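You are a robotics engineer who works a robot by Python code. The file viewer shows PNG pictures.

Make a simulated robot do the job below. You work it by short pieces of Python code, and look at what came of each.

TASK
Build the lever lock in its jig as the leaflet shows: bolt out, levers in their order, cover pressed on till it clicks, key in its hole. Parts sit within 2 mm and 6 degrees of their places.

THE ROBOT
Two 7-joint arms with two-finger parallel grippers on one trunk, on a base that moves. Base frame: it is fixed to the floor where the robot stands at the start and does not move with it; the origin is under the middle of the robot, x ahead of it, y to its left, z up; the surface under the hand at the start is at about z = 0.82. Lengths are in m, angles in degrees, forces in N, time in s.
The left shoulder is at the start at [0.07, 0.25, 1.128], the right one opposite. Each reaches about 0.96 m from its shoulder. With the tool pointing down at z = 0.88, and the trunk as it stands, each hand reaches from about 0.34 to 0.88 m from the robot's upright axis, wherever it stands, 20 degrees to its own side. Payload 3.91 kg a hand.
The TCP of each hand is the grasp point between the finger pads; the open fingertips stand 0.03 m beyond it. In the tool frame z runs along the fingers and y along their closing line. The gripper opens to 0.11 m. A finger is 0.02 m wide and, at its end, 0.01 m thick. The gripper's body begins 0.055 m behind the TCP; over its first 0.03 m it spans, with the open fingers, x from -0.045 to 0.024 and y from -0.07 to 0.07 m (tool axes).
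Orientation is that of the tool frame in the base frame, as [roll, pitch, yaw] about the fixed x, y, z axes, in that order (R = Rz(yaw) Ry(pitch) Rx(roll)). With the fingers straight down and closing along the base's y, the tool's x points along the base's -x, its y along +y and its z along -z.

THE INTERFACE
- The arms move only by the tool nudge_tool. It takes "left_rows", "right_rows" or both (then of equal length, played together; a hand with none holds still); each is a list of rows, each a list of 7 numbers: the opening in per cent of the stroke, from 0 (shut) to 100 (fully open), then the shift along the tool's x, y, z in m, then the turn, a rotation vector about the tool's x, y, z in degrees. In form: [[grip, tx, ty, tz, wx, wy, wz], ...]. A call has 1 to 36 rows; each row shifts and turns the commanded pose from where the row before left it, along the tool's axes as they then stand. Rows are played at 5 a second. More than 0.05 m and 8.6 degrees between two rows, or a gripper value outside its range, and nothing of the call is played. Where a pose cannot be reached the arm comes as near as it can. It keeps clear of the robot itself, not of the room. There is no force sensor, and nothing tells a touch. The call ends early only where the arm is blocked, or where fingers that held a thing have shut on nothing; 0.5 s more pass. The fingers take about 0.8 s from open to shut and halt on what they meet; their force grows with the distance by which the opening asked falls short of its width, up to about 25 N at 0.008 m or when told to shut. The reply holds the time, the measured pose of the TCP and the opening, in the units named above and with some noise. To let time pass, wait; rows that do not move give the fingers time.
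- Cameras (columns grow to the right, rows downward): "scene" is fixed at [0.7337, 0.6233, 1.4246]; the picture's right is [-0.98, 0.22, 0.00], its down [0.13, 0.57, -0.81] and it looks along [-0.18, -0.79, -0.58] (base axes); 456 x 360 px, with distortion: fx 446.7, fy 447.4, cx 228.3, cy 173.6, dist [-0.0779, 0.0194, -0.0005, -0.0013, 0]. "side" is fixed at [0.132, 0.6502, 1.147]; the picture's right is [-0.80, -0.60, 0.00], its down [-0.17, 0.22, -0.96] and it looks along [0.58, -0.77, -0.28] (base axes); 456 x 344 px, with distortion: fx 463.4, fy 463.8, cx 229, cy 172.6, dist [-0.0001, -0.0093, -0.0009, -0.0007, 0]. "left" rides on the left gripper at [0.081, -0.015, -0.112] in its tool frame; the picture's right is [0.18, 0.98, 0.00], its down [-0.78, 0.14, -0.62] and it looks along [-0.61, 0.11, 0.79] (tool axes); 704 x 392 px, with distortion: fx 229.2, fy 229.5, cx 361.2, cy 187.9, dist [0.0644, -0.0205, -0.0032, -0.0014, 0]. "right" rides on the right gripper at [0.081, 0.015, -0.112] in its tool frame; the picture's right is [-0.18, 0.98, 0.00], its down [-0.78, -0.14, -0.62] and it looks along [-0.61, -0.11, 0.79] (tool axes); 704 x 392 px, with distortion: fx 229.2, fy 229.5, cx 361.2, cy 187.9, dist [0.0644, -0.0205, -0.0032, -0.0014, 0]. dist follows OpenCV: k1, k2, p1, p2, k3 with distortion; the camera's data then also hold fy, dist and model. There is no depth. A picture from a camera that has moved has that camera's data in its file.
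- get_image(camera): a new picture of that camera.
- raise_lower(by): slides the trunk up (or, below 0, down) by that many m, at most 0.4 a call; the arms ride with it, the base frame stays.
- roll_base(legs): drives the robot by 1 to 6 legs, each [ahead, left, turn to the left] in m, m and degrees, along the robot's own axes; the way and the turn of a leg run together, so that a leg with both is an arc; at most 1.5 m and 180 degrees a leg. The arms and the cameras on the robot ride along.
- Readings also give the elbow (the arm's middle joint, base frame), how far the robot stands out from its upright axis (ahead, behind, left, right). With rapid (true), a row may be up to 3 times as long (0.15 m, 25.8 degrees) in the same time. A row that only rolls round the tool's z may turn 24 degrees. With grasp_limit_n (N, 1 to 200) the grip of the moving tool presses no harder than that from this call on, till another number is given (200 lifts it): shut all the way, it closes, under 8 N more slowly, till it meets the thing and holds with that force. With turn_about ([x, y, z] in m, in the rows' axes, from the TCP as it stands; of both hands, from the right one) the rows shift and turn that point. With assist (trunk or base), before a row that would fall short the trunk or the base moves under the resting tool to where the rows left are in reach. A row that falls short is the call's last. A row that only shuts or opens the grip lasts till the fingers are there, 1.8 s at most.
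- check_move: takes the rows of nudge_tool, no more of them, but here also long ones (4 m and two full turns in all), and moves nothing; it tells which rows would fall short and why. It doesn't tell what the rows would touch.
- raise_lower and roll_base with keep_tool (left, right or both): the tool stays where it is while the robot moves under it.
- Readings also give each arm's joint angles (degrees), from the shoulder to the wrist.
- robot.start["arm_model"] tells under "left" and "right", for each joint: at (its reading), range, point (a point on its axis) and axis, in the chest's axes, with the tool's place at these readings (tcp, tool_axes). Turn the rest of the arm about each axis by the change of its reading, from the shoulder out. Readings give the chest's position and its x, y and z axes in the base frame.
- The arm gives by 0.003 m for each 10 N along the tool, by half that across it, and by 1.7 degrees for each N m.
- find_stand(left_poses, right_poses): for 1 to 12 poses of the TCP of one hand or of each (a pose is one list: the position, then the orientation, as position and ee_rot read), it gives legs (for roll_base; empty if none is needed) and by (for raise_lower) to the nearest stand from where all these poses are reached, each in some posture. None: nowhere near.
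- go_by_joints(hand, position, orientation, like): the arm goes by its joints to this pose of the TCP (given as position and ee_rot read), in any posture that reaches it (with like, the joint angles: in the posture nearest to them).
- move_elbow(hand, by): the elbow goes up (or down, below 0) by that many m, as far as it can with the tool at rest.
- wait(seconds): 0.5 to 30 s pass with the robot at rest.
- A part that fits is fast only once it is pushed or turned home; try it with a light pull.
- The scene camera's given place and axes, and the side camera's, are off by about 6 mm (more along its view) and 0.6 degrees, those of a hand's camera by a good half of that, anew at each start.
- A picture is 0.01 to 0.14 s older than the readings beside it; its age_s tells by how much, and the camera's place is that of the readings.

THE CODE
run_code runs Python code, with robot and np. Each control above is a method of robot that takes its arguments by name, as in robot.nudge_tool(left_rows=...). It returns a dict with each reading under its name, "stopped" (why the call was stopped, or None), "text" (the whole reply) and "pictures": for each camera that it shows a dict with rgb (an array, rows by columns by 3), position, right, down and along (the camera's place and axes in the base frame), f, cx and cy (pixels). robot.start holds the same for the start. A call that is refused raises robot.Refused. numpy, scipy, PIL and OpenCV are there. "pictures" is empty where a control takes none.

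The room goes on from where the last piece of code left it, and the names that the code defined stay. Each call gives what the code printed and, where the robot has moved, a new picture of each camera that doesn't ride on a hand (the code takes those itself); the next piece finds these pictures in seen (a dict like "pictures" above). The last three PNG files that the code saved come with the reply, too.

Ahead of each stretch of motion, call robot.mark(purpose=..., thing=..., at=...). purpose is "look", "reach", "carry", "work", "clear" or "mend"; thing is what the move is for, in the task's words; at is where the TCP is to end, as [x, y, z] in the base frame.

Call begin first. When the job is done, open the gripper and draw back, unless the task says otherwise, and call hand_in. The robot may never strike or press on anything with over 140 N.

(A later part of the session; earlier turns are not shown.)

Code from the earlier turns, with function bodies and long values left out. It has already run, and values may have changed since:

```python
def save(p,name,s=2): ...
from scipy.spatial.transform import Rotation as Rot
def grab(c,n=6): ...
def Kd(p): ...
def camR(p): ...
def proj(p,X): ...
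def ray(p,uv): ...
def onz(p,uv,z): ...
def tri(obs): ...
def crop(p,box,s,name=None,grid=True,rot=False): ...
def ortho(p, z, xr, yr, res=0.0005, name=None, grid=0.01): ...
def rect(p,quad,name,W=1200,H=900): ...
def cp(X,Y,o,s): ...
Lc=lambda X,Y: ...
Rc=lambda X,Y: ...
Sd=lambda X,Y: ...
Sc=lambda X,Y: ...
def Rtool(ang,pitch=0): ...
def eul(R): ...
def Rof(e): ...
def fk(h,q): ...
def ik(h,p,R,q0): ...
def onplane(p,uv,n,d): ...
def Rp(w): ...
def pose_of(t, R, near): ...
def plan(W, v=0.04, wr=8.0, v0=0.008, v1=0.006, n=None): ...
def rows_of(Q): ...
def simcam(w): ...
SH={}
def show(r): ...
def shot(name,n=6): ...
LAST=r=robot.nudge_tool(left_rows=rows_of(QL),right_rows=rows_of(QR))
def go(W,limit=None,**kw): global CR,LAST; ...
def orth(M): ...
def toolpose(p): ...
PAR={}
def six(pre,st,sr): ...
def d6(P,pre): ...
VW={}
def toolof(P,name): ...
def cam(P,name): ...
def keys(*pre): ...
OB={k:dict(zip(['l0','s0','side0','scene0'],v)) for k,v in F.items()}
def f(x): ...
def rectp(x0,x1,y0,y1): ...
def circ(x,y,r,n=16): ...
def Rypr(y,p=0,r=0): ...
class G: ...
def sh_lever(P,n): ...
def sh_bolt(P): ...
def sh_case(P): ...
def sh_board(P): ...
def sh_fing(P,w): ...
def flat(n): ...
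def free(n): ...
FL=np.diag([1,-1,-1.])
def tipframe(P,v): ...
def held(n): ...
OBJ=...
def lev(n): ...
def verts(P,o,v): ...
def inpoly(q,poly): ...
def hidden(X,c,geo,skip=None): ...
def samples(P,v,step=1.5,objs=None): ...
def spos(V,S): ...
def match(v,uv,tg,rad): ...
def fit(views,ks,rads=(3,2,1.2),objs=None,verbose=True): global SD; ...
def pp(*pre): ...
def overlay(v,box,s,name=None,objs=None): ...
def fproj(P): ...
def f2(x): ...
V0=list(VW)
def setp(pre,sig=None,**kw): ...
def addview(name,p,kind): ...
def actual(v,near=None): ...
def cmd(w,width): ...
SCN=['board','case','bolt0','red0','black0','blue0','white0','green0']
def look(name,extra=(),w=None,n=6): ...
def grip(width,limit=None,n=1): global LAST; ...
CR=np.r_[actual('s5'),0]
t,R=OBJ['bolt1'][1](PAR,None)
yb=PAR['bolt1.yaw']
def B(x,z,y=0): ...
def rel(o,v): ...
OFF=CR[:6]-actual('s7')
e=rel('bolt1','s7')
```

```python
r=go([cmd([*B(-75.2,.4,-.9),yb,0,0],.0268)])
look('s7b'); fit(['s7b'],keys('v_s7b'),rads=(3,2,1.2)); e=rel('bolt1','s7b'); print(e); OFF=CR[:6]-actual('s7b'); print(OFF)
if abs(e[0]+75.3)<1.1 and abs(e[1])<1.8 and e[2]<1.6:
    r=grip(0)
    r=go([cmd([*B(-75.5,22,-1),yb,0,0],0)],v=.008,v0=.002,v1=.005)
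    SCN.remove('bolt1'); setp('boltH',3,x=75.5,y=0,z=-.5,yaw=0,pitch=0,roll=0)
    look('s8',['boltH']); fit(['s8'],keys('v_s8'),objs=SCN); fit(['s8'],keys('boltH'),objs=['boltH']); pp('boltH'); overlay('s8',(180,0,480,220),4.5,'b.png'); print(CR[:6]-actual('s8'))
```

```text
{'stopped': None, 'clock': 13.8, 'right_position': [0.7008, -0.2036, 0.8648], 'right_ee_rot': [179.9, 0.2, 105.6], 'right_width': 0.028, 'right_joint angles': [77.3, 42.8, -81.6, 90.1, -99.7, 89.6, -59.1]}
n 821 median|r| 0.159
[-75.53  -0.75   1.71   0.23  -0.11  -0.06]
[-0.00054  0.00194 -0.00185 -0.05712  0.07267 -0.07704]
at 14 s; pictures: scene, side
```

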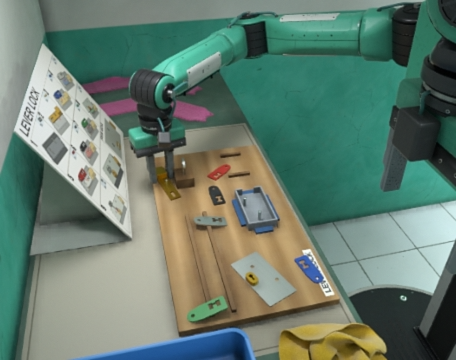

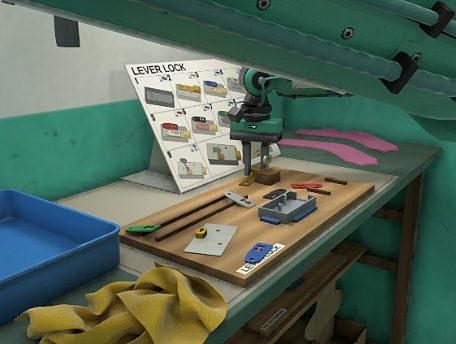

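```python
def step_grip(d,width,limit=None,hold=0):
    # small base-frame correction d (6 numbers), then the grip
    global CR,LAST
    N=CR.copy(); N[:6]+=d; rows=rows_of(np.array([CR,N]))+[[width/0.11*100,0,0,0,0,0,0]]*(1+hold); N[6]=width
    a=dict(right_rows=rows)
    if limit: a['grasp_limit_n']=limit
    LAST=r=robot.nudge_tool(**a); CR=N; show(r); return r
r=step_grip([0,0,.0014,0,0,0],0,hold=1)
OFF[2]=0.0003
r=go([cmd([*B(-75.5,24,-1),yb,0,0],0)],v=.008,v0=.002,v1=.005)
SCN.remove('bolt1'); setp('boltH',3,x=75.5,y=0,z=-1.7,yaw=0,pitch=0,roll=0)
look('s8',['boltH']); fit(['s8'],keys('v_s8'),objs=SCN); fit(['s8'],keys('boltH'),objs=['boltH']); pp('boltH'); overlay('s8',(180,0,480,220),4.5,'b.png'); print(CR[:6]-actual('s8'))
```

```text
{'stopped': None, 'clock': 14.7, 'right_position': [0.701, -0.2018, 0.8646], 'right_ee_rot': [-180.0, 0.3, 105.6], 'right_width': 0.0238, 'right_joint angles': [77.4, 42.6, -81.7, 90.0, -99.7, 89.7, -59.0]}
{'stopped': None, 'clock': 16.1, 'right_position': [0.7001, -0.2013, 0.888], 'right_ee_rot': [180.0, 0.2, 105.6], 'right_width': 0.0238, 'right_joint angles': [79.0, 42.8, -80.8, 90.7, -98.4, 91.7, -58.6]}
n 453 median|r| 0.085
n 200 median|r| 0.084
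boltH x=74.71(0.06) y=-0.26(0.06) z=-1.30(0.37) yaw=-0.15(0.08) pitch=0.30(0.26) roll=0.43(0.60)
[ 0.00012 -0.00064 -0.00042 -0.30504  0.30817 -0.02324]
at 16 s; pictures: scene, side, b.png
```

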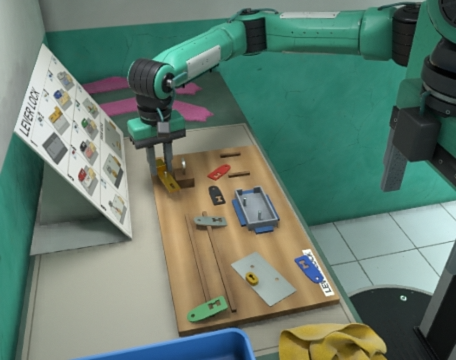

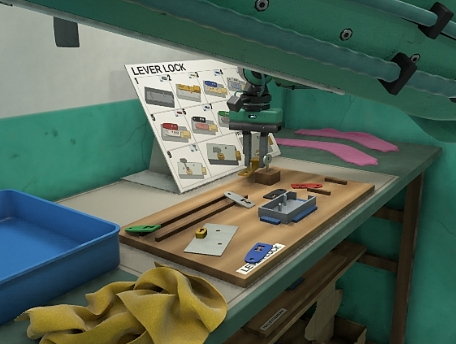

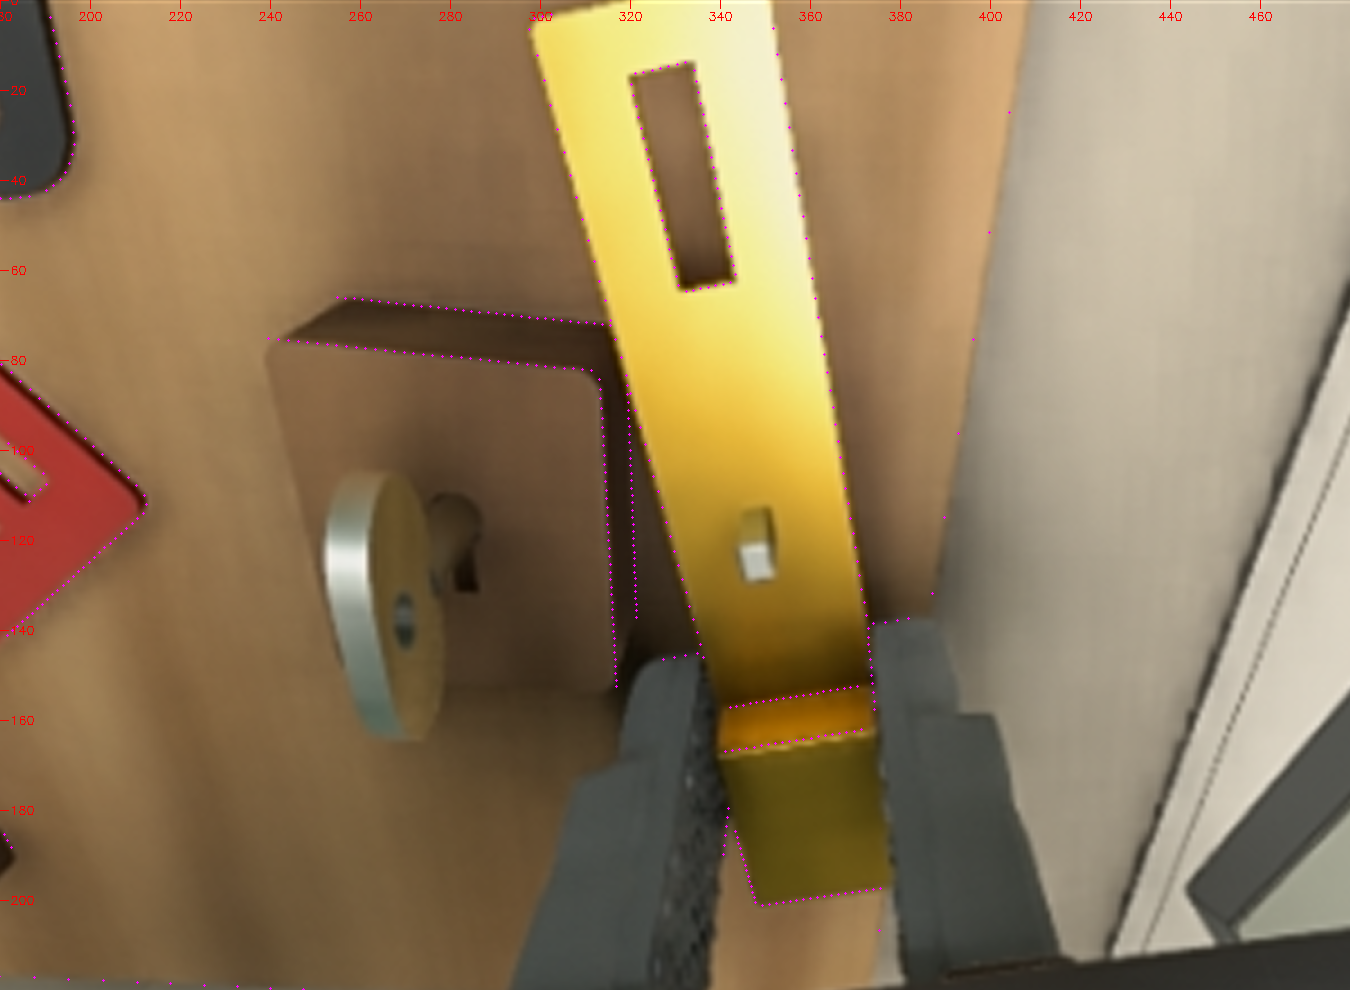

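```python
def place_pose(hn,x,y,z,yaw=0,pitch=0,roll=0,level=False):
    # TCP pose that puts the held object at this pose of the case frame
    t,R=OBJ['case'][1](PAR,None); to=t+R@[x,y,z]; Ro=R@Rypr(yaw,pitch,roll)
    a,Bm=free(hn)(PAR,None)
    if level: Bm=Rypr(PAR[hn+'.yaw'])
    Rt=Ro@Bm.T; tt=to-Rt@a+Rt@[0,0,30]
    return pose_of(tt/1000,Rt@FL,90)
def incase(o,v):
    t,R=OBJ['case'][1](PAR,v); a,A=OBJ[o][1](PAR,v); e=Rot.from_matrix(R.T@A).as_euler('ZYX',degrees=True); return np.r_[(a-t)@R,e[0],-e[1],e[2]].round(2)
OFF=CR[:6]-actual('s8')
h=place_pose('boltH',6,0,31,level=True); print(h); a=actual('s8')
robot.mark(purpose='carry',thing='bolt',at=list(map(float,h[:3])))
r=go([cmd([a[0],a[1]+.004,.925,yb,0,0],0),cmd([a[0]-.025,a[1]+.025,.948,yb-2,0,0],0),cmd([.59,-.12,.945,h[3]+4,0,0],0),cmd(h,0)],v=0.025,v0=.005)
look('s9',['boltH']); fit(['s9'],keys('v_s9'),objs=SCN); fit(['s9'],keys('boltH'),objs=['boltH']); pp('boltH','v_s9'); overlay('s9',(200,0,480,220),5,'b.png'); print(CR[:6]-actual('s9')); print(incase('boltH','s9'))
crop(seen['side'],(220,140,380,240),8,'a.png')
```

```text
[ 0.52699 -0.09035  0.89478 90.94825 -0.       0.     ]
{'stopped': None, 'clock': 19.3, 'right_position': [0.5272, -0.0895, 0.8941], 'right_ee_rot': [179.9, 0.0, 90.6], 'right_width': 0.0238, 'right_joint angles': [77.1, 41.1, -82.0, 121.3, -98.8, 94.4, -11.6]}
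n 600 median|r| 0.178
n 201 median|r| 0.121
boltH x=74.69(0.06) y=-0.20(0.06) z=-1.72(0.36) yaw=-0.10(0.09) pitch=0.01(0.26) roll=0.58(0.62)
v_s9 x=0.71 y=-0.34 z=0.85 a=-0.08 b=-0.06 c=0.08
[-0.00169 -0.00093  0.00081  0.0506   0.33833  0.11988]
[ 6.23 -2.3  29.31 -0.31 -0.02  0.43]
at 19 s; pictures: scene, side, b.png, a.png
```

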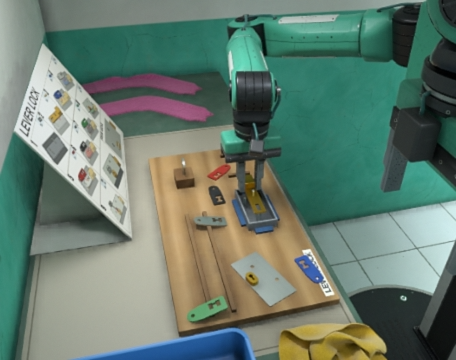

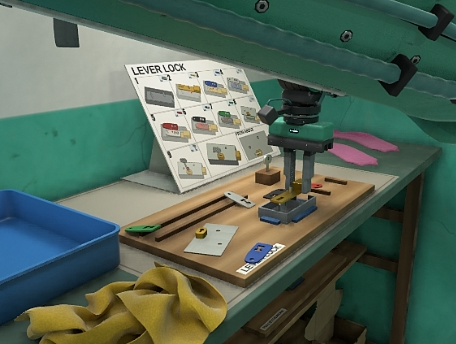

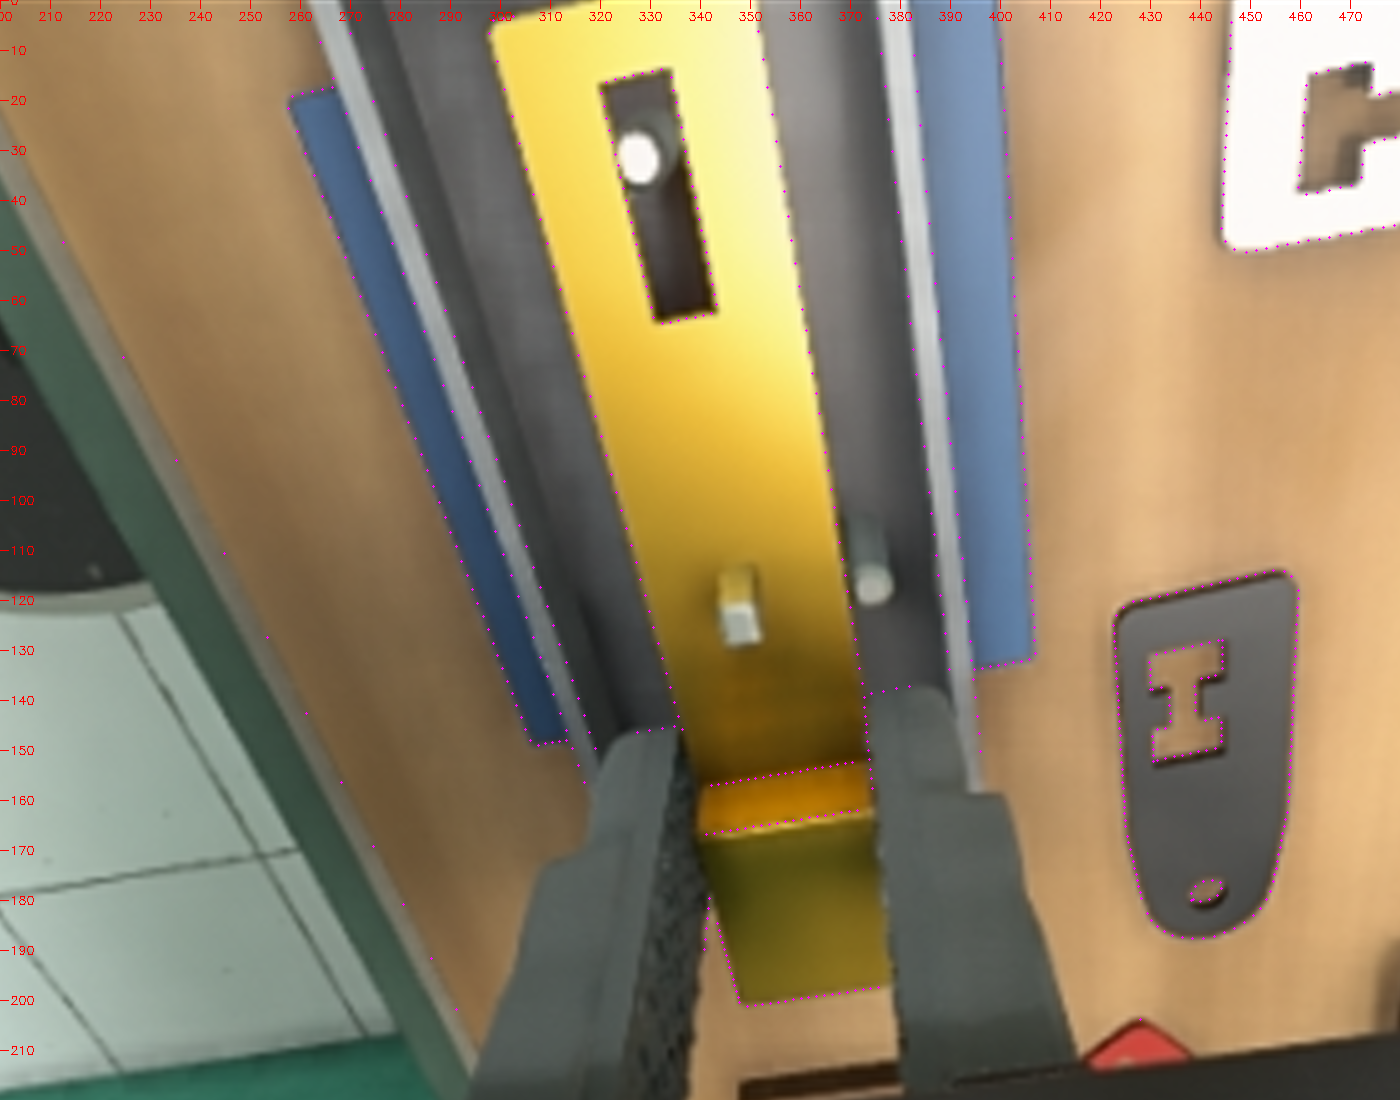

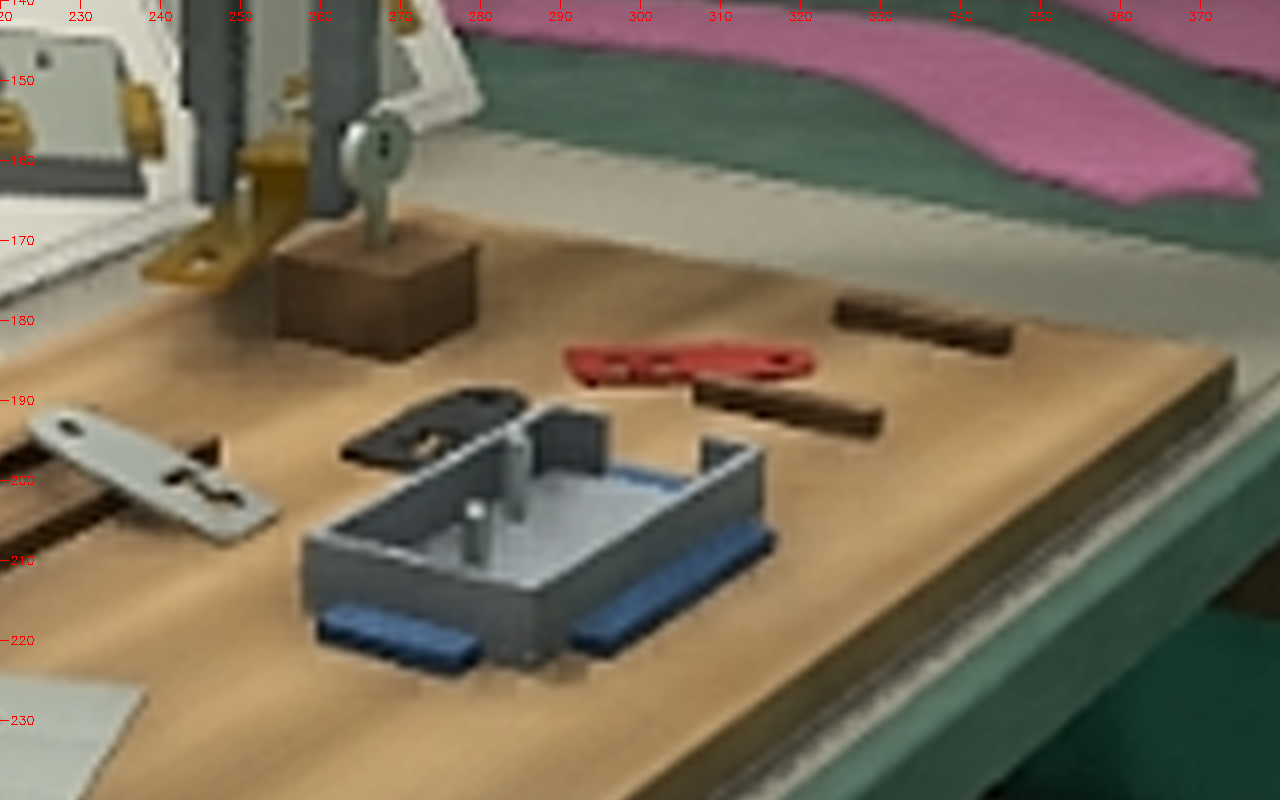

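```python
def sh_posts(P):
    g=G(P,'C'); return [([circ(g.px,g.py,g.pt,12)],g.ph-.01,g.ph+.05,'top'),([circ(-g.qx,-g.qy,g.pt,12)],g.ph-.01,g.ph+.05,'top')]
OBJ['posts']=(lambda P,v:sh_posts(P),flat('case')); setp('C',1,pt=2.1)
t,R=OBJ['case'][1](PAR,None)
for k,uv in(('piv',(327.6,31.6)),('p2',(374.3,116.8))):
    X,e=tri([(cam(PAR,v),u) for v,u in OB[k].items()]+[(cam(PAR,'s9'),uv)]*5); print((X*1000-t)@R,e)
SCN.append('posts'); VW['s9']['objs'].append('posts')
fit(['s9'],['C.px','C.py','C.qx','C.qy','C.pt'],objs=['posts'])
V0+=['s5','s6','s7','s8','s9']
fit(V0,list(PAR),rads=(1.5,1.2,1)); pp('he','z','B','case','C','boltH','F','L','white0','black0'); print(incase('boltH','s9'))
overlay('s9',(280,0,420,140),9,'b.png')
C=cam(PAR,'s9'); tb,Rb=OBJ['boltH'][1](PAR,'s9')
print((onz(C,[(343.7,113.7),(351,113)],(tb[2]+3)/1000)*1000-tb)@Rb)
for z in(12,14,16): print(z,((onz(C,[(344.7,123.5),(350.7,122.5),(346,129.2),(352,128.3)],(tb[2]+z)/1000)*1000-tb)@Rb).round(1).tolist())
```

```text
[-0.14212  0.08107 23.49926] [0.4, 0.4, 0.3, 0.3, 0.1, 0.1, 0.1, 0.1, 0.1]
[-48.05931 -17.05769  22.78203] [0.8, 0.7, 0.2, 1.0, 0.1, 0.1, 0.1, 0.1, 0.1]
n 22 median|r| 0.135
n 11138 median|r| 0.123
he x=-4.71(0.17) y=1.50(0.14) z=4.46(0.23) a=-0.12(0.05) b=-0.11(0.05) c=-0.20(0.05)
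z b=832.48(0.37)
B h0=74.18(0.13) h1=103.65(0.20) e=5.68(0.08) w=12.08(0.02) sl=19.75(0.07) sw=3.40(0.02) hh=15.11(0.14) sx=45.00(2.00) sy=0.00(2.00) sh=14.00(2.00) t=2.88(0.13)
case x=525.73(0.30) y=-21.45(0.34) yaw=90.82(0.06)
C l=85.87(0.18) e=26.00(0.05) w=28.96(0.05) t=3.07(0.04) n=12.81(0.35) h=19.42(0.09) jl=40.59(0.11) jw=10.55(0.06) js=17.63(0.16) jh=5.71(0.21) jk=3.91(0.28) px=-0.25(0.18) py=0.15(0.27) qx=48.37(0.75) qy=17.21(0.20) pr=3.00(2.00) ph=23.18(1.85) f=3.00(0.30) pt=2.17(0.08)
boltH x=74.84(0.14) y=-0.20(0.10) z=-1.38(0.42) yaw=-0.13(0.08) pitch=0.36(0.24) roll=0.47(0.44)
F x=9.63(0.07) dw=0.26(0.06) t=10.00(1.00)
L r=10.99(0.05) e=-0.96(0.08) k=14.61(0.38) w=13.05(0.02) l=56.04(0.09) h=3.22(0.04) g0=28.13(0.08) g1=34.83(0.09) g2=41.11(0.09) g3=47.79(0.09) ga=8.35(0.04) gb=-2.87(0.04) gw=2.16(0.04) t=2.31(0.06)
white0 x=645.80(0.28) y=-30.85(0.28) z=846.09(0.39) yaw=0.62(0.13) pitch=13.36(0.21) roll=0.15(0.40)
black0 x=594.65(0.22) y=-142.83(0.23) yaw=-86.87(0.11)
[ 6.28 -2.32 29.49 -0.37  0.38  0.38]
[[-45.47326   2.51832   3.28481]
 [-45.82452  -1.83508   3.31588]]
12 [[-47.8, 2.1, 12.3], [-47.9, -1.4, 12.3], [-51.3, 2.1, 12.3], [-51.3, -1.5, 12.4]]
14 [[-47.0, 1.8, 14.3], [-47.1, -1.6, 14.3], [-50.4, 1.8, 14.3], [-50.5, -1.7, 14.3]]
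16 [[-46.2, 1.5, 16.3], [-46.3, -1.9, 16.3], [-49.6, 1.5, 16.3], [-49.6, -1.9, 16.3]]
at 19 s; pictures: b.png
```

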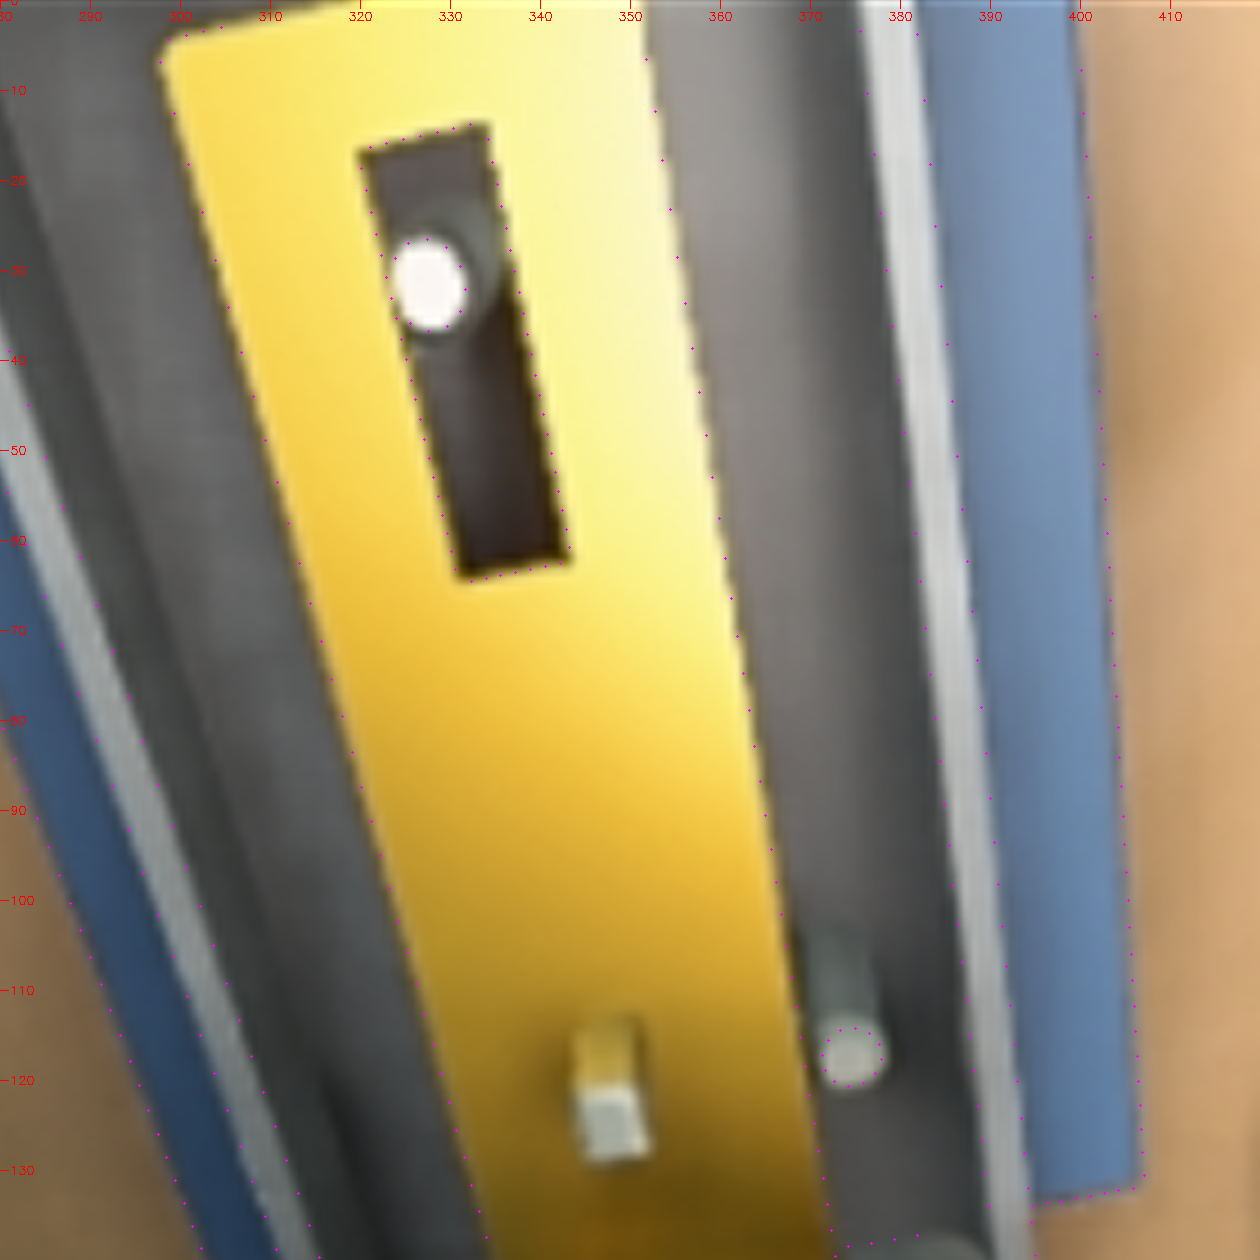

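```python
setp('C',.02,px=0,py=0); setp('C',.2,ph=23.3); setp('B',.1,sx=47.8,sh=15.5)
NV=[10]
def sense(hn=None,refit=True,name=None,extra=(),rads=(3,2,1.2)):
    global OFF
    v=name or 'v%d'%NV[0]; NV[0]+=1
    look(v,([hn] if hn else [])+list(extra)); fit([v],keys('v_'+v),objs=SCN,verbose=False,rads=rads)
    if hn and refit: fit([v],keys(hn),objs=[hn],rads=(2,1.2),verbose=False); pp(hn)
    OFF=CR[:6]-actual(v); print(v,'off',(OFF*[1000,1000,1000,1,1,1]).round(2))
    if hn: print('in case',incase(hn,v))
    return v
setp('boltH',.1,z=-1.6,pitch=.1,roll=0)
fit(['s9'],keys('v_s9'),objs=SCN); fit(['s9'],keys('boltH'),objs=['boltH']); print(incase('boltH','s9'))
OFF=CR[:6]-actual('s9')
h=place_pose('boltH',5,0,24.5); robot.mark(purpose='carry',thing='bolt',at=list(map(float,place_pose('boltH',3.4,0,3)[:3])))
r=go([cmd(h,0)],v=.004,v0=.003,v1=.002)
v=sense('boltH'); overlay(v,(200,0,480,220),5,'b.png')
```

```text
n 620 median|r| 0.148
n 201 median|r| 0.096
[ 6.31 -2.3  29.25 -0.29  0.15 -0.08]
{'stopped': None, 'clock': 20.0, 'right_position': [0.5258, -0.0924, 0.8913], 'right_ee_rot': [180.0, 0.1, 91.1], 'right_width': 0.0238, 'right_joint angles': [76.7, 41.6, -82.2, 121.8, -99.2, 94.2, -12.0]}
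boltH x=74.86(0.04) y=-0.17(0.04) z=-1.62(0.09) yaw=-0.05(0.06) pitch=0.14(0.07) roll=0.01(0.10)
v10 off [-0.55 -0.06  0.32 -0.14  0.14  0.08]
in case [ 4.14  1.1  25.41  0.21  0.16 -0.02]
at 20 s; pictures: scene, side, b.png
```

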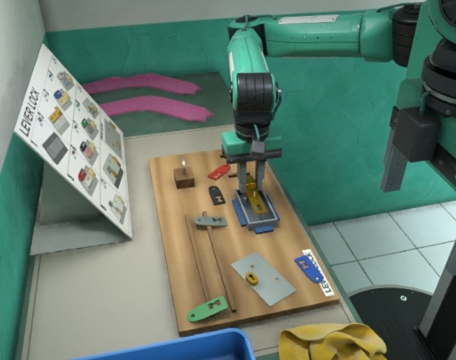

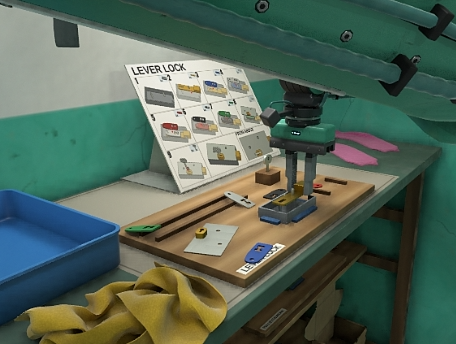

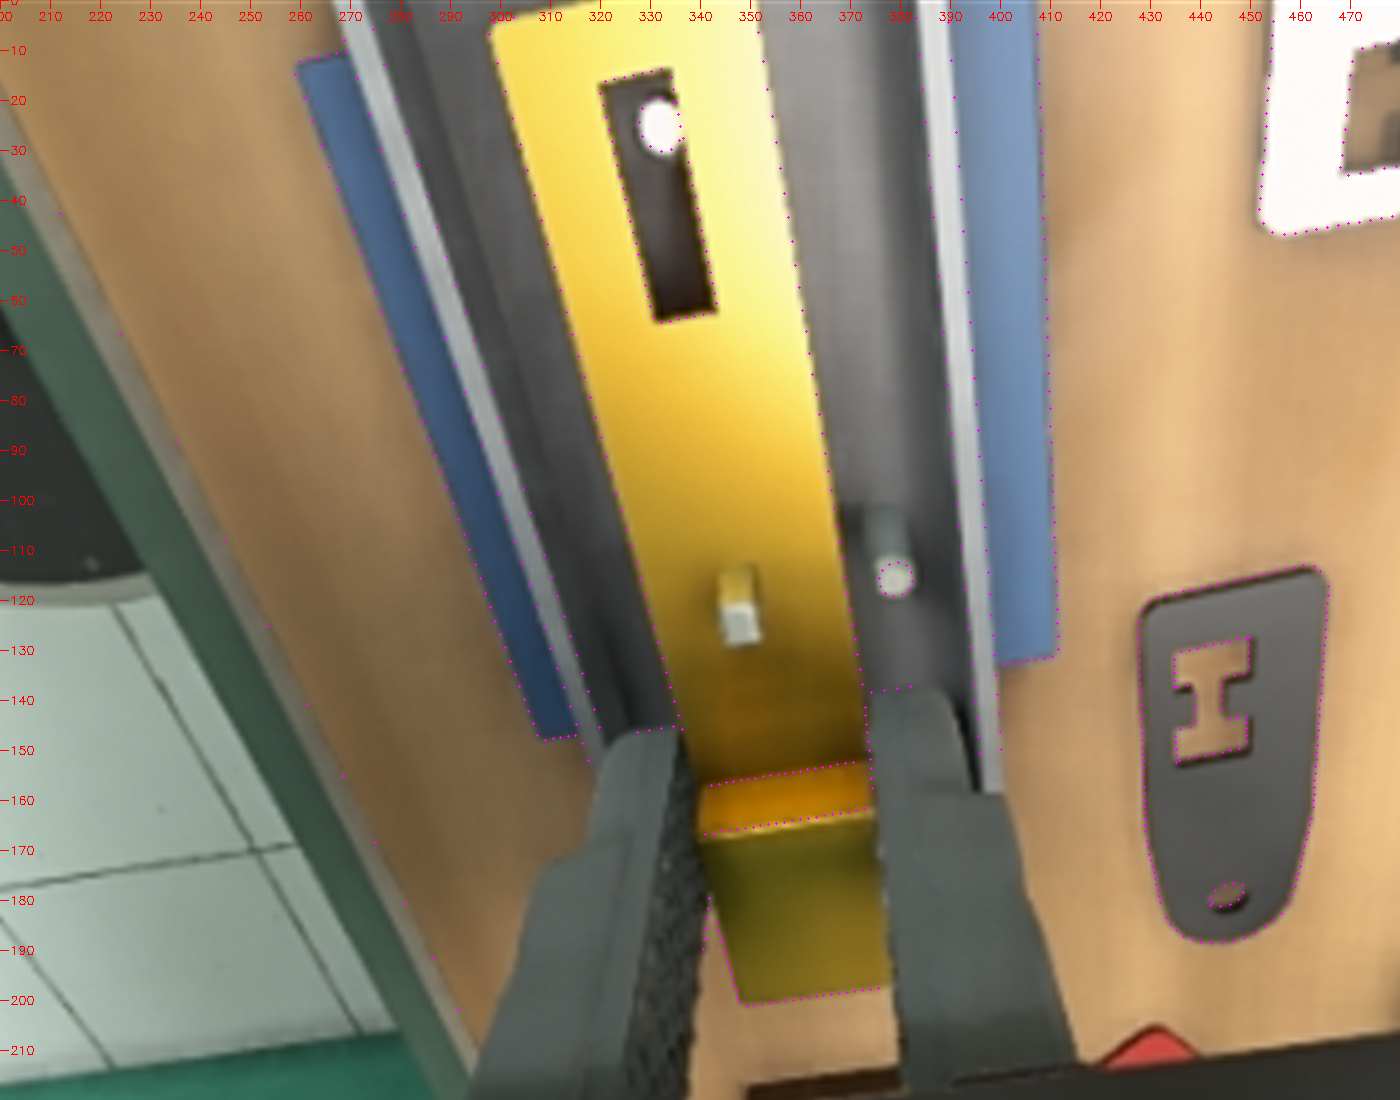

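```python
print(SH['v10']['position'],SH['v10']['age_s'])
v=sense('boltH'); print(SH[v]['position'],SH[v]['age_s'])
for k in ['s6','s7','s7b','s8','s9','v10',v]:
    c=VW[k]['cmd']; rd=SH[k]['read']; a=actual(k,c[3]); t,R=VW[k]['tool']
    print(k,((c[:6]-a)*[1e3,1e3,1e3,1,1,1]).round(2),'cam-vis',((pose_of(t,R,c[3])-a)*[1e3,1e3,1e3,1,1,1]).round(2),'read-vis',((rd['right_position']-a[:3])*1e3).round(1))
```

```text
[ 0.5382 -0.0107  1.0019] 0.045
boltH x=74.85(0.04) y=-0.16(0.04) z=-1.62(0.09) yaw=-0.05(0.06) pitch=0.14(0.07) roll=0.01(0.10)
v11 off [-0.55 -0.05  0.33 -0.14  0.14  0.08]
in case [ 4.13  1.1  25.41  0.21  0.16 -0.02]
[ 0.5382 -0.0107  1.0019] 0.045
s6 [ 0.7   0.22  0.64 -0.19  0.03 -0.31] cam-vis [ 0.28 -0.58 -0.54 -0.03  0.01 -0.04] read-vis [ 0.3 -0.1  1.2]
s7 [-0.41  1.38 -0.64  0.16  0.02 -0.1 ] cam-vis [-0.39 -0.04  0.23 -0.    0.03  0.07] read-vis [-0.3 -0.1  0.7]
s7b [ 0.47  2.07 -3.02 -0.1   0.03  0.01] cam-vis [0. 0. 0. 0. 0. 0.] read-vis [ 1.1  0.8 -0.6]
s8 [ 0.33 -0.94 -0.34 -0.33  0.31 -0.04] cam-vis [-1.07  0.77  0.19 -0.05  0.01  0.02] read-vis [0.  0.1 0.9]
s9 [-1.35 -1.03  1.01  0.08  0.31  0.06] cam-vis [-0.37  0.23 -0.65 -0.05  0.05 -0.  ] read-vis [-1.3  0.5  0.8]
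v10 [-0.55 -0.06  0.32 -0.14  0.14  0.08] cam-vis [-0.69  0.13  0.73 -0.06  0.03 -0.06] read-vis [ 0.  -0.2  1.8]
v11 [-0.55 -0.05  0.33 -0.14  0.14  0.08] cam-vis [-0.69  0.14  0.73 -0.06  0.03 -0.06] read-vis [ 0.  -0.2  1.8]
at 20 s; pictures: none, as the robot has not moved
```

```python
h=place_pose('boltH',5,0.2,21.0,yaw=.1)
r=go([cmd(h,0)],v=.002,v0=.002,v1=.001)
v=sense('boltH'); overlay(v,(200,0,480,220),5,'b.png')
```

```text
{'stopped': None, 'clock': 21.1, 'right_position': [0.5273, -0.091, 0.8861], 'right_ee_rot': [180.0, 0.1, 91.1], 'right_width': 0.0238, 'right_joint angles': [76.4, 41.4, -82.5, 121.4, -99.6, 93.9, -12.2]}
boltH x=74.85(0.05) y=-0.16(0.04) z=-1.62(0.09) yaw=-0.06(0.06) pitch=0.14(0.07) roll=0.01(0.10)
v12 off [-1.12 -0.26  0.05 -0.27 -0.03  0.1 ]
in case [ 5.29 -0.22 21.49  0.22  0.16 -0.02]
at 21 s; pictures: scene, side, b.png
```

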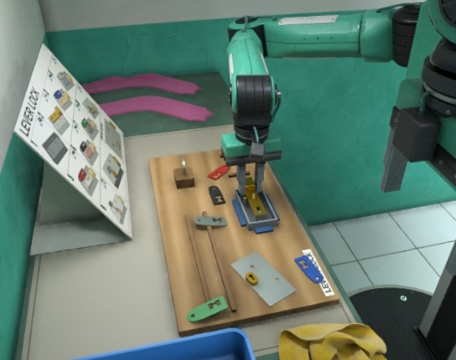

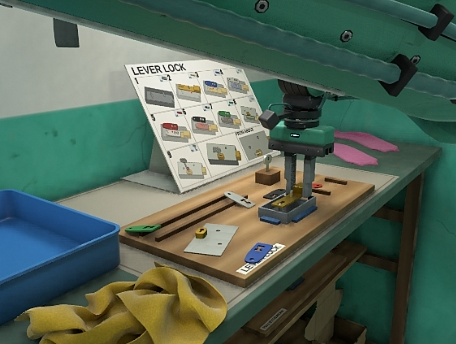

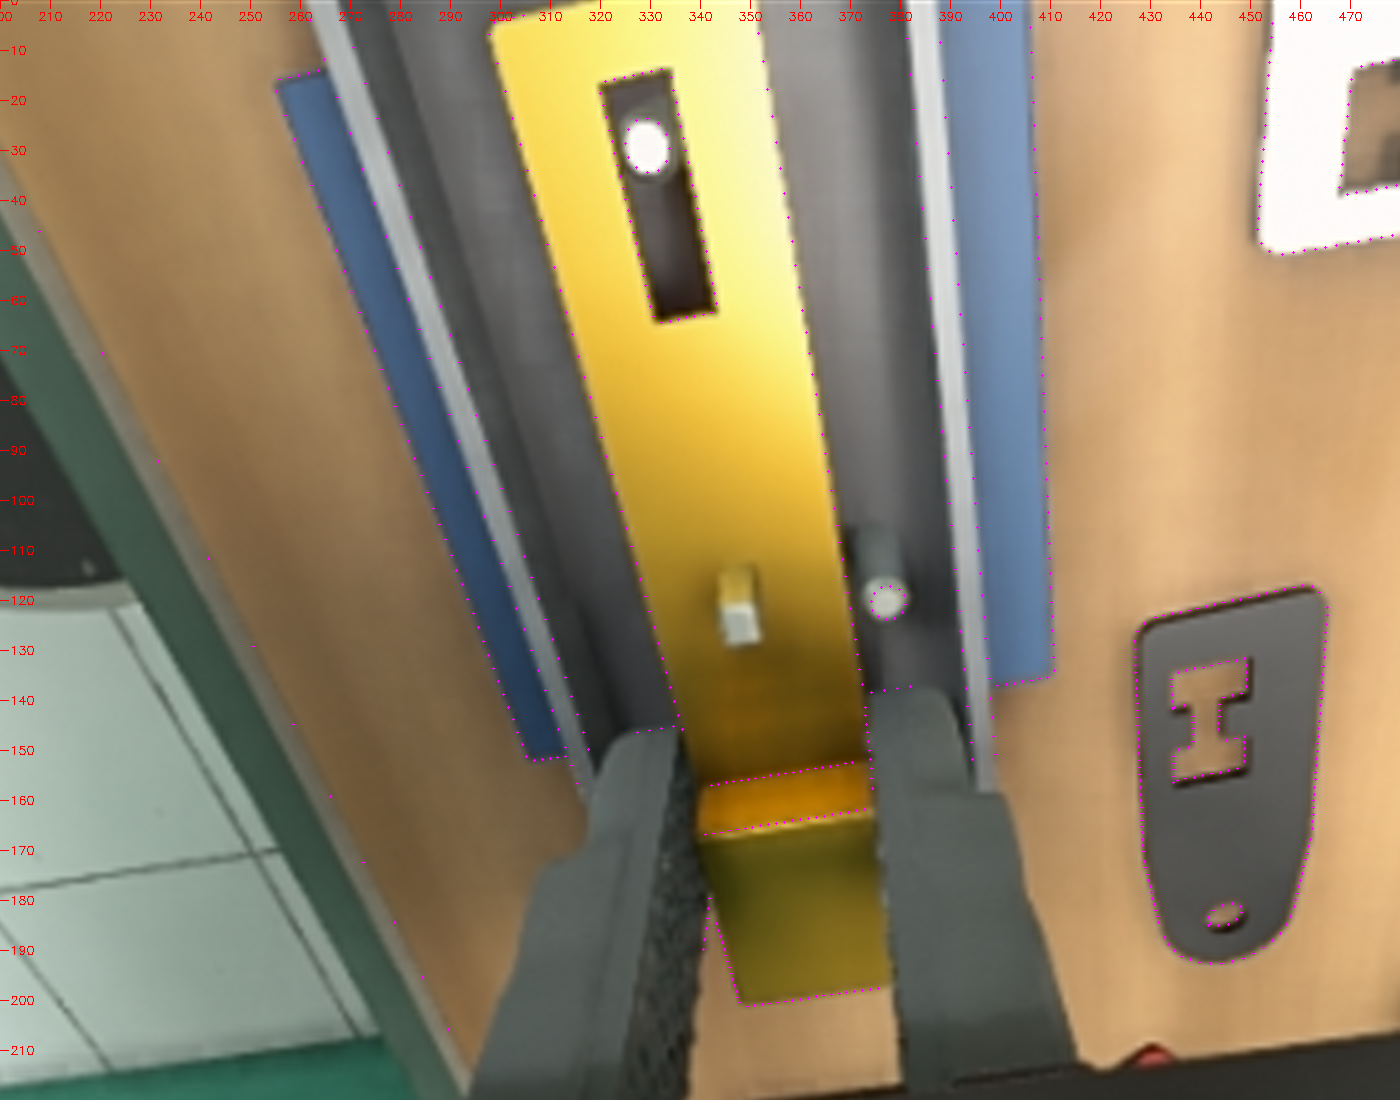

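```python
r=go([cmd(place_pose('boltH',5,-0.05,20.3,yaw=.08),0),cmd(place_pose('boltH',4.8,-0.05,16,yaw=.08),0)],v=.002,v0=.001,v1=.002)
v=sense('boltH'); e=incase('boltH',v)
if e[2]<17.3:
    r=go([cmd(place_pose('boltH',3.9,e[1]*.4,3.2,yaw=e[3]*.4),0)],v=.004,v0=.002,v1=.001)
    v=sense('boltH')
overlay(v,(200,0,480,220),5,'b.png')
```

```text
{'stopped': None, 'clock': 22.2, 'right_position': [0.5273, -0.092, 0.8817], 'right_ee_rot': [-179.9, -0.1, 90.6], 'right_width': 0.0238, 'right_joint angles': [75.9, 41.5, -82.7, 121.5, -100.3, 93.6, -11.8]}
boltH x=74.85(0.05) y=-0.16(0.04) z=-1.62(0.09) yaw=-0.04(0.07) pitch=0.14(0.07) roll=0.01(0.10)
v13 off [-0.66  0.5  -0.16  0.13 -0.19  0.12]
in case [ 4.13 -0.11 16.42 -0.31  0.16 -0.02]
{'stopped': None, 'clock': 23.4, 'right_position': [0.5268, -0.0906, 0.8672], 'right_ee_rot': [-179.8, 0.4, 91.0], 'right_width': 0.0238, 'right_joint angles': [74.9, 41.1, -83.7, 120.9, -101.7, 93.1, -12.2]}
boltH x=74.82(0.05) y=-0.14(0.04) z=-1.61(0.09) yaw=-0.07(0.09) pitch=0.14(0.07) roll=0.01(0.10)
v14 off [-0.44 -0.43 -0.27 -0.11  0.18 -0.11]
in case [ 4.6   0.63  2.83  0.09 -0.36  0.23]
at 23 s; pictures: scene, side, b.png
```

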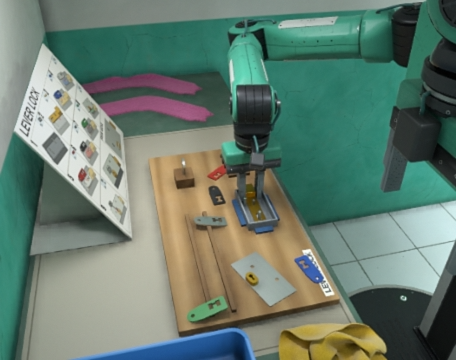

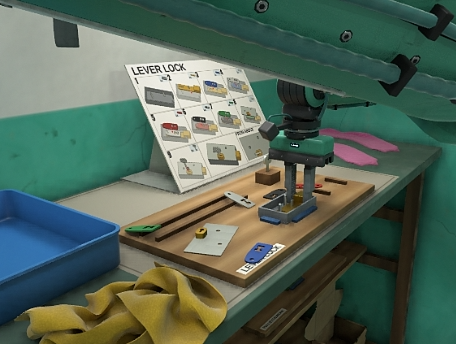

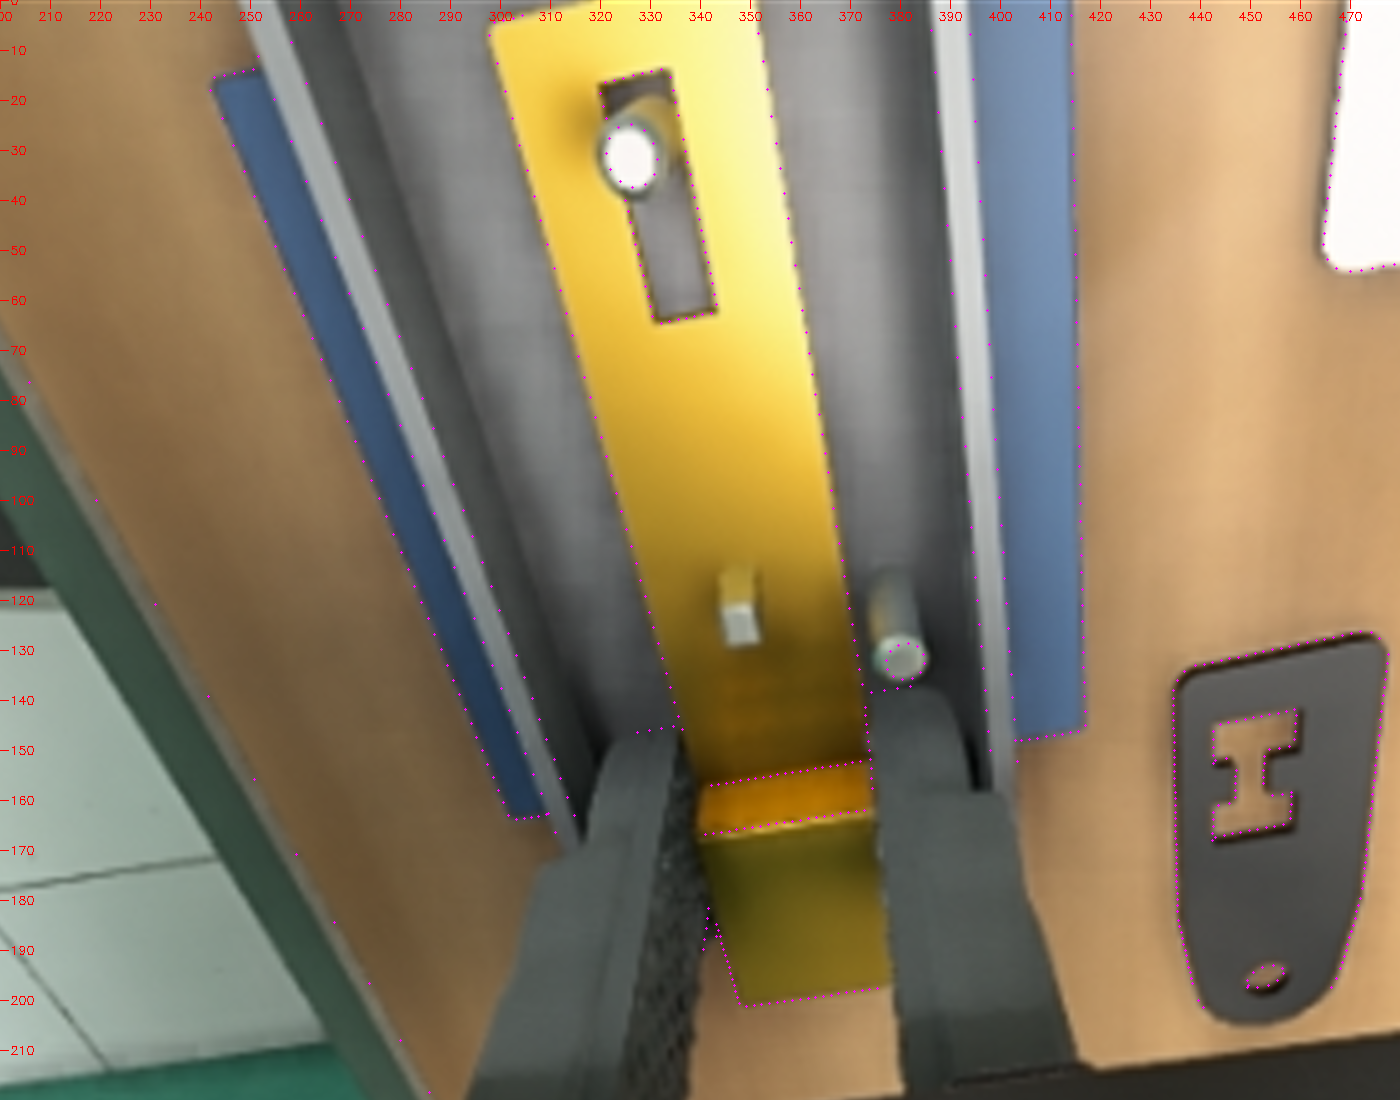

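```python
robot.mark(purpose='work',thing='bolt',at=list(map(float,place_pose('boltH',3.4,0,3)[:3])))
r=go([cmd(place_pose('boltH',3.4,.3,2.2,yaw=0.05,pitch=-.2),0)])
v=sense('boltH'); overlay(v,(200,0,480,220),5,'b.png')
```

```text
{'stopped': None, 'clock': 23.8, 'right_position': [0.5262, -0.0927, 0.8686], 'right_ee_rot': [179.6, 0.3, 91.1], 'right_width': 0.0238, 'right_joint angles': [74.8, 41.6, -83.6, 121.3, -102.3, 92.6, -12.3]}
boltH x=74.82(0.05) y=-0.16(0.04) z=-1.61(0.09) yaw=-0.11(0.09) pitch=0.15(0.07) roll=0.00(0.10)
v15 off [-0.35 -0.55 -1.11 -0.2   0.04  0.25]
in case [ 3.6   0.28  3.23  0.1  -0.06 -0.36]
at 24 s; pictures: scene, side, b.png
```

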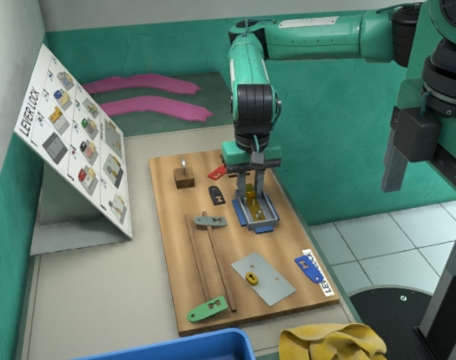

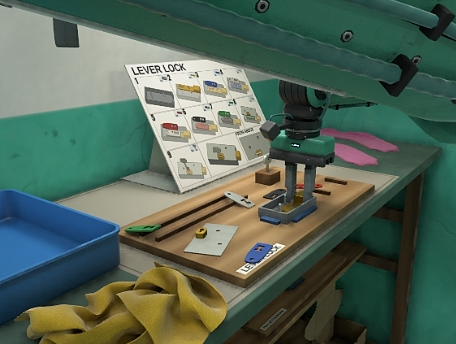

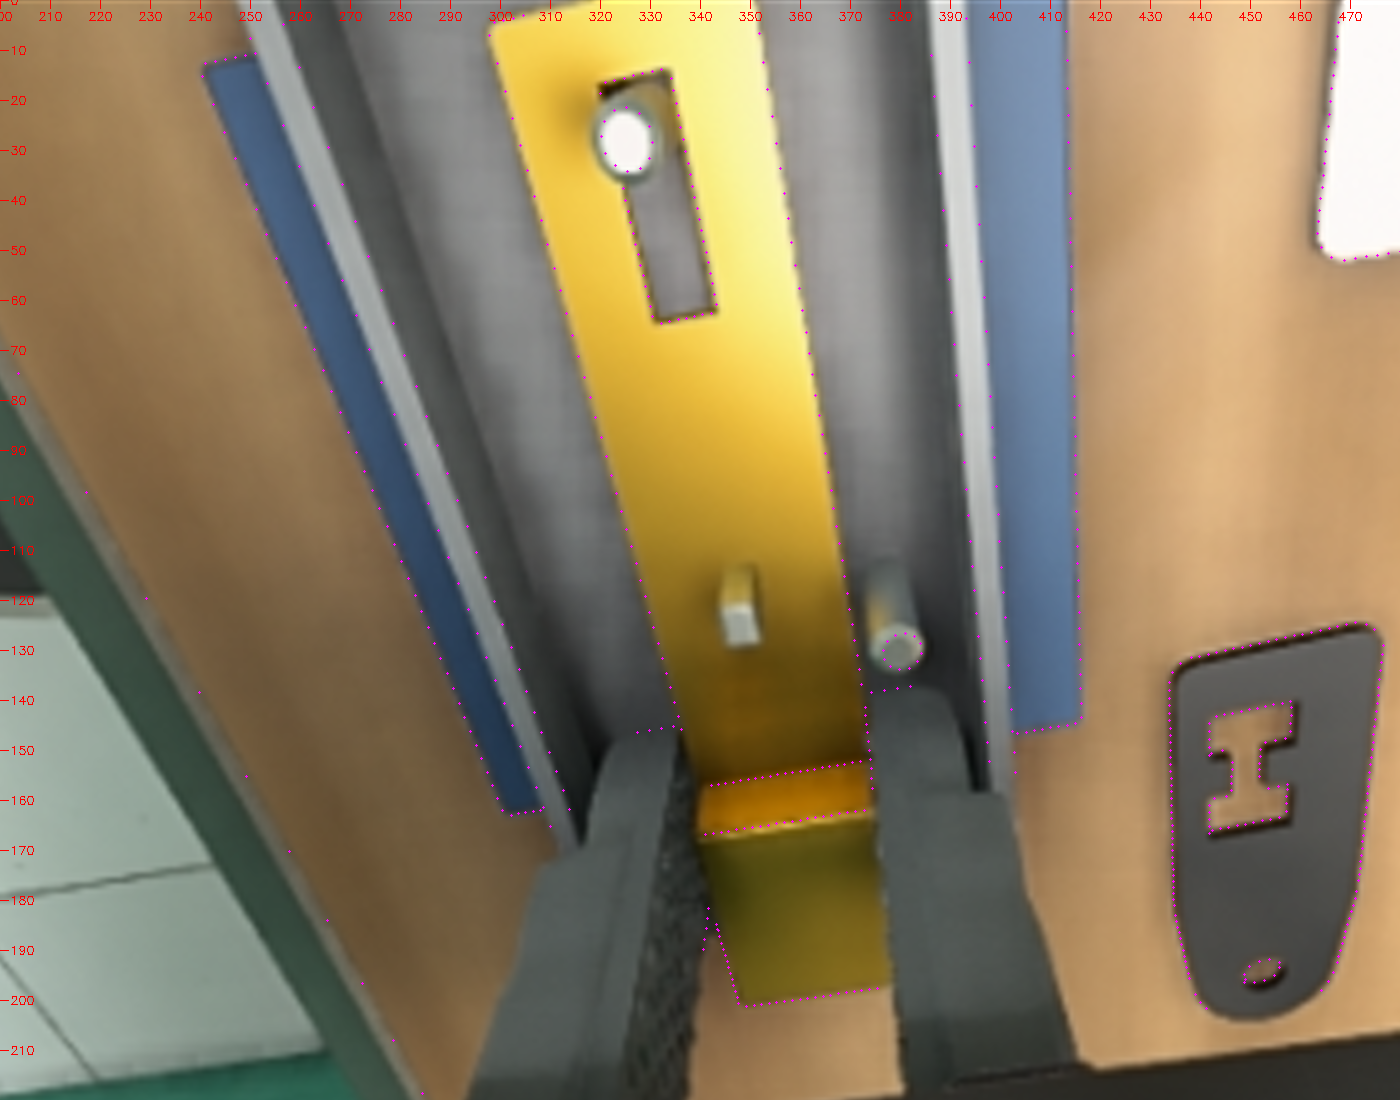

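```python
TIP=1.6  # model height of the finger tips when they touch
def at_obj(o,x,y,z,near,dp=0):
    t,R=OBJ[o][1](PAR,None); Rt=R@Rypr(0,dp,0); return pose_of((t+R@[x,y,z]+Rt@[0,0,30+TIP])/1000,Rt@FL,near)
a=actual(v); up=a.copy(); up[2]+=.032
robot.mark(purpose='clear',thing='bolt',at=list(map(float,up[:3])))
grip(.0282)
OFF=np.array([-.0005,-.0003,0,-.1,.1,0.05])
hb=at_obj('blue0',-27,0,12,100); print(hb)
robot.mark(purpose='reach',thing='blue lever',at=list(map(float,hb[:3])))
r=go([cmd(up,.0282),cmd([a[0]-.006,a[1]+.04,.92,93,0,0],.030),cmd([hb[0]+.008,hb[1]-.035,.91,100,0,0],.036),cmd(hb,.036)],v0=.005,v=.035)
setp('bolt2',2,x=525.4,y=-17.9,z=835.5,yaw=90.9,pitch=0,roll=0); setp('bolt2',.1,pitch=0,roll=0); OBJ['bolt2']=(lambda P,v:sh_bolt(P),free('bolt2')); SCN.append('bolt2')
v=sense(); print(rel('blue0',v)); save(SH[v],'a.png'); overlay(v,(200,0,480,220),5,'b.png')
```

```text
{'stopped': None, 'clock': 24.4, 'right_position': [0.5256, -0.0929, 0.8675], 'right_ee_rot': [179.9, 0.2, 91.2], 'right_width': 0.0281, 'right_joint angles': [74.8, 41.6, -83.6, 121.2, -101.9, 92.7, -12.4]}
[  0.4758    0.12189   0.87608 102.32861  -0.        0.     ]
{'stopped': None, 'clock': 27.3, 'right_position': [0.4759, 0.1218, 0.8766], 'right_ee_rot': [-180.0, 0.2, 102.2], 'right_width': 0.035, 'right_joint angles': [77.5, 9.3, -87.4, 110.3, -101.5, 94.9, -2.1]}
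v16 off [-0.14  0.82 -0.07  0.12  0.26 -0.09]
[-28.1    0.67  13.67  -0.22  -0.16   0.14]
at 27 s; pictures: scene, side, a.png, b.png
```

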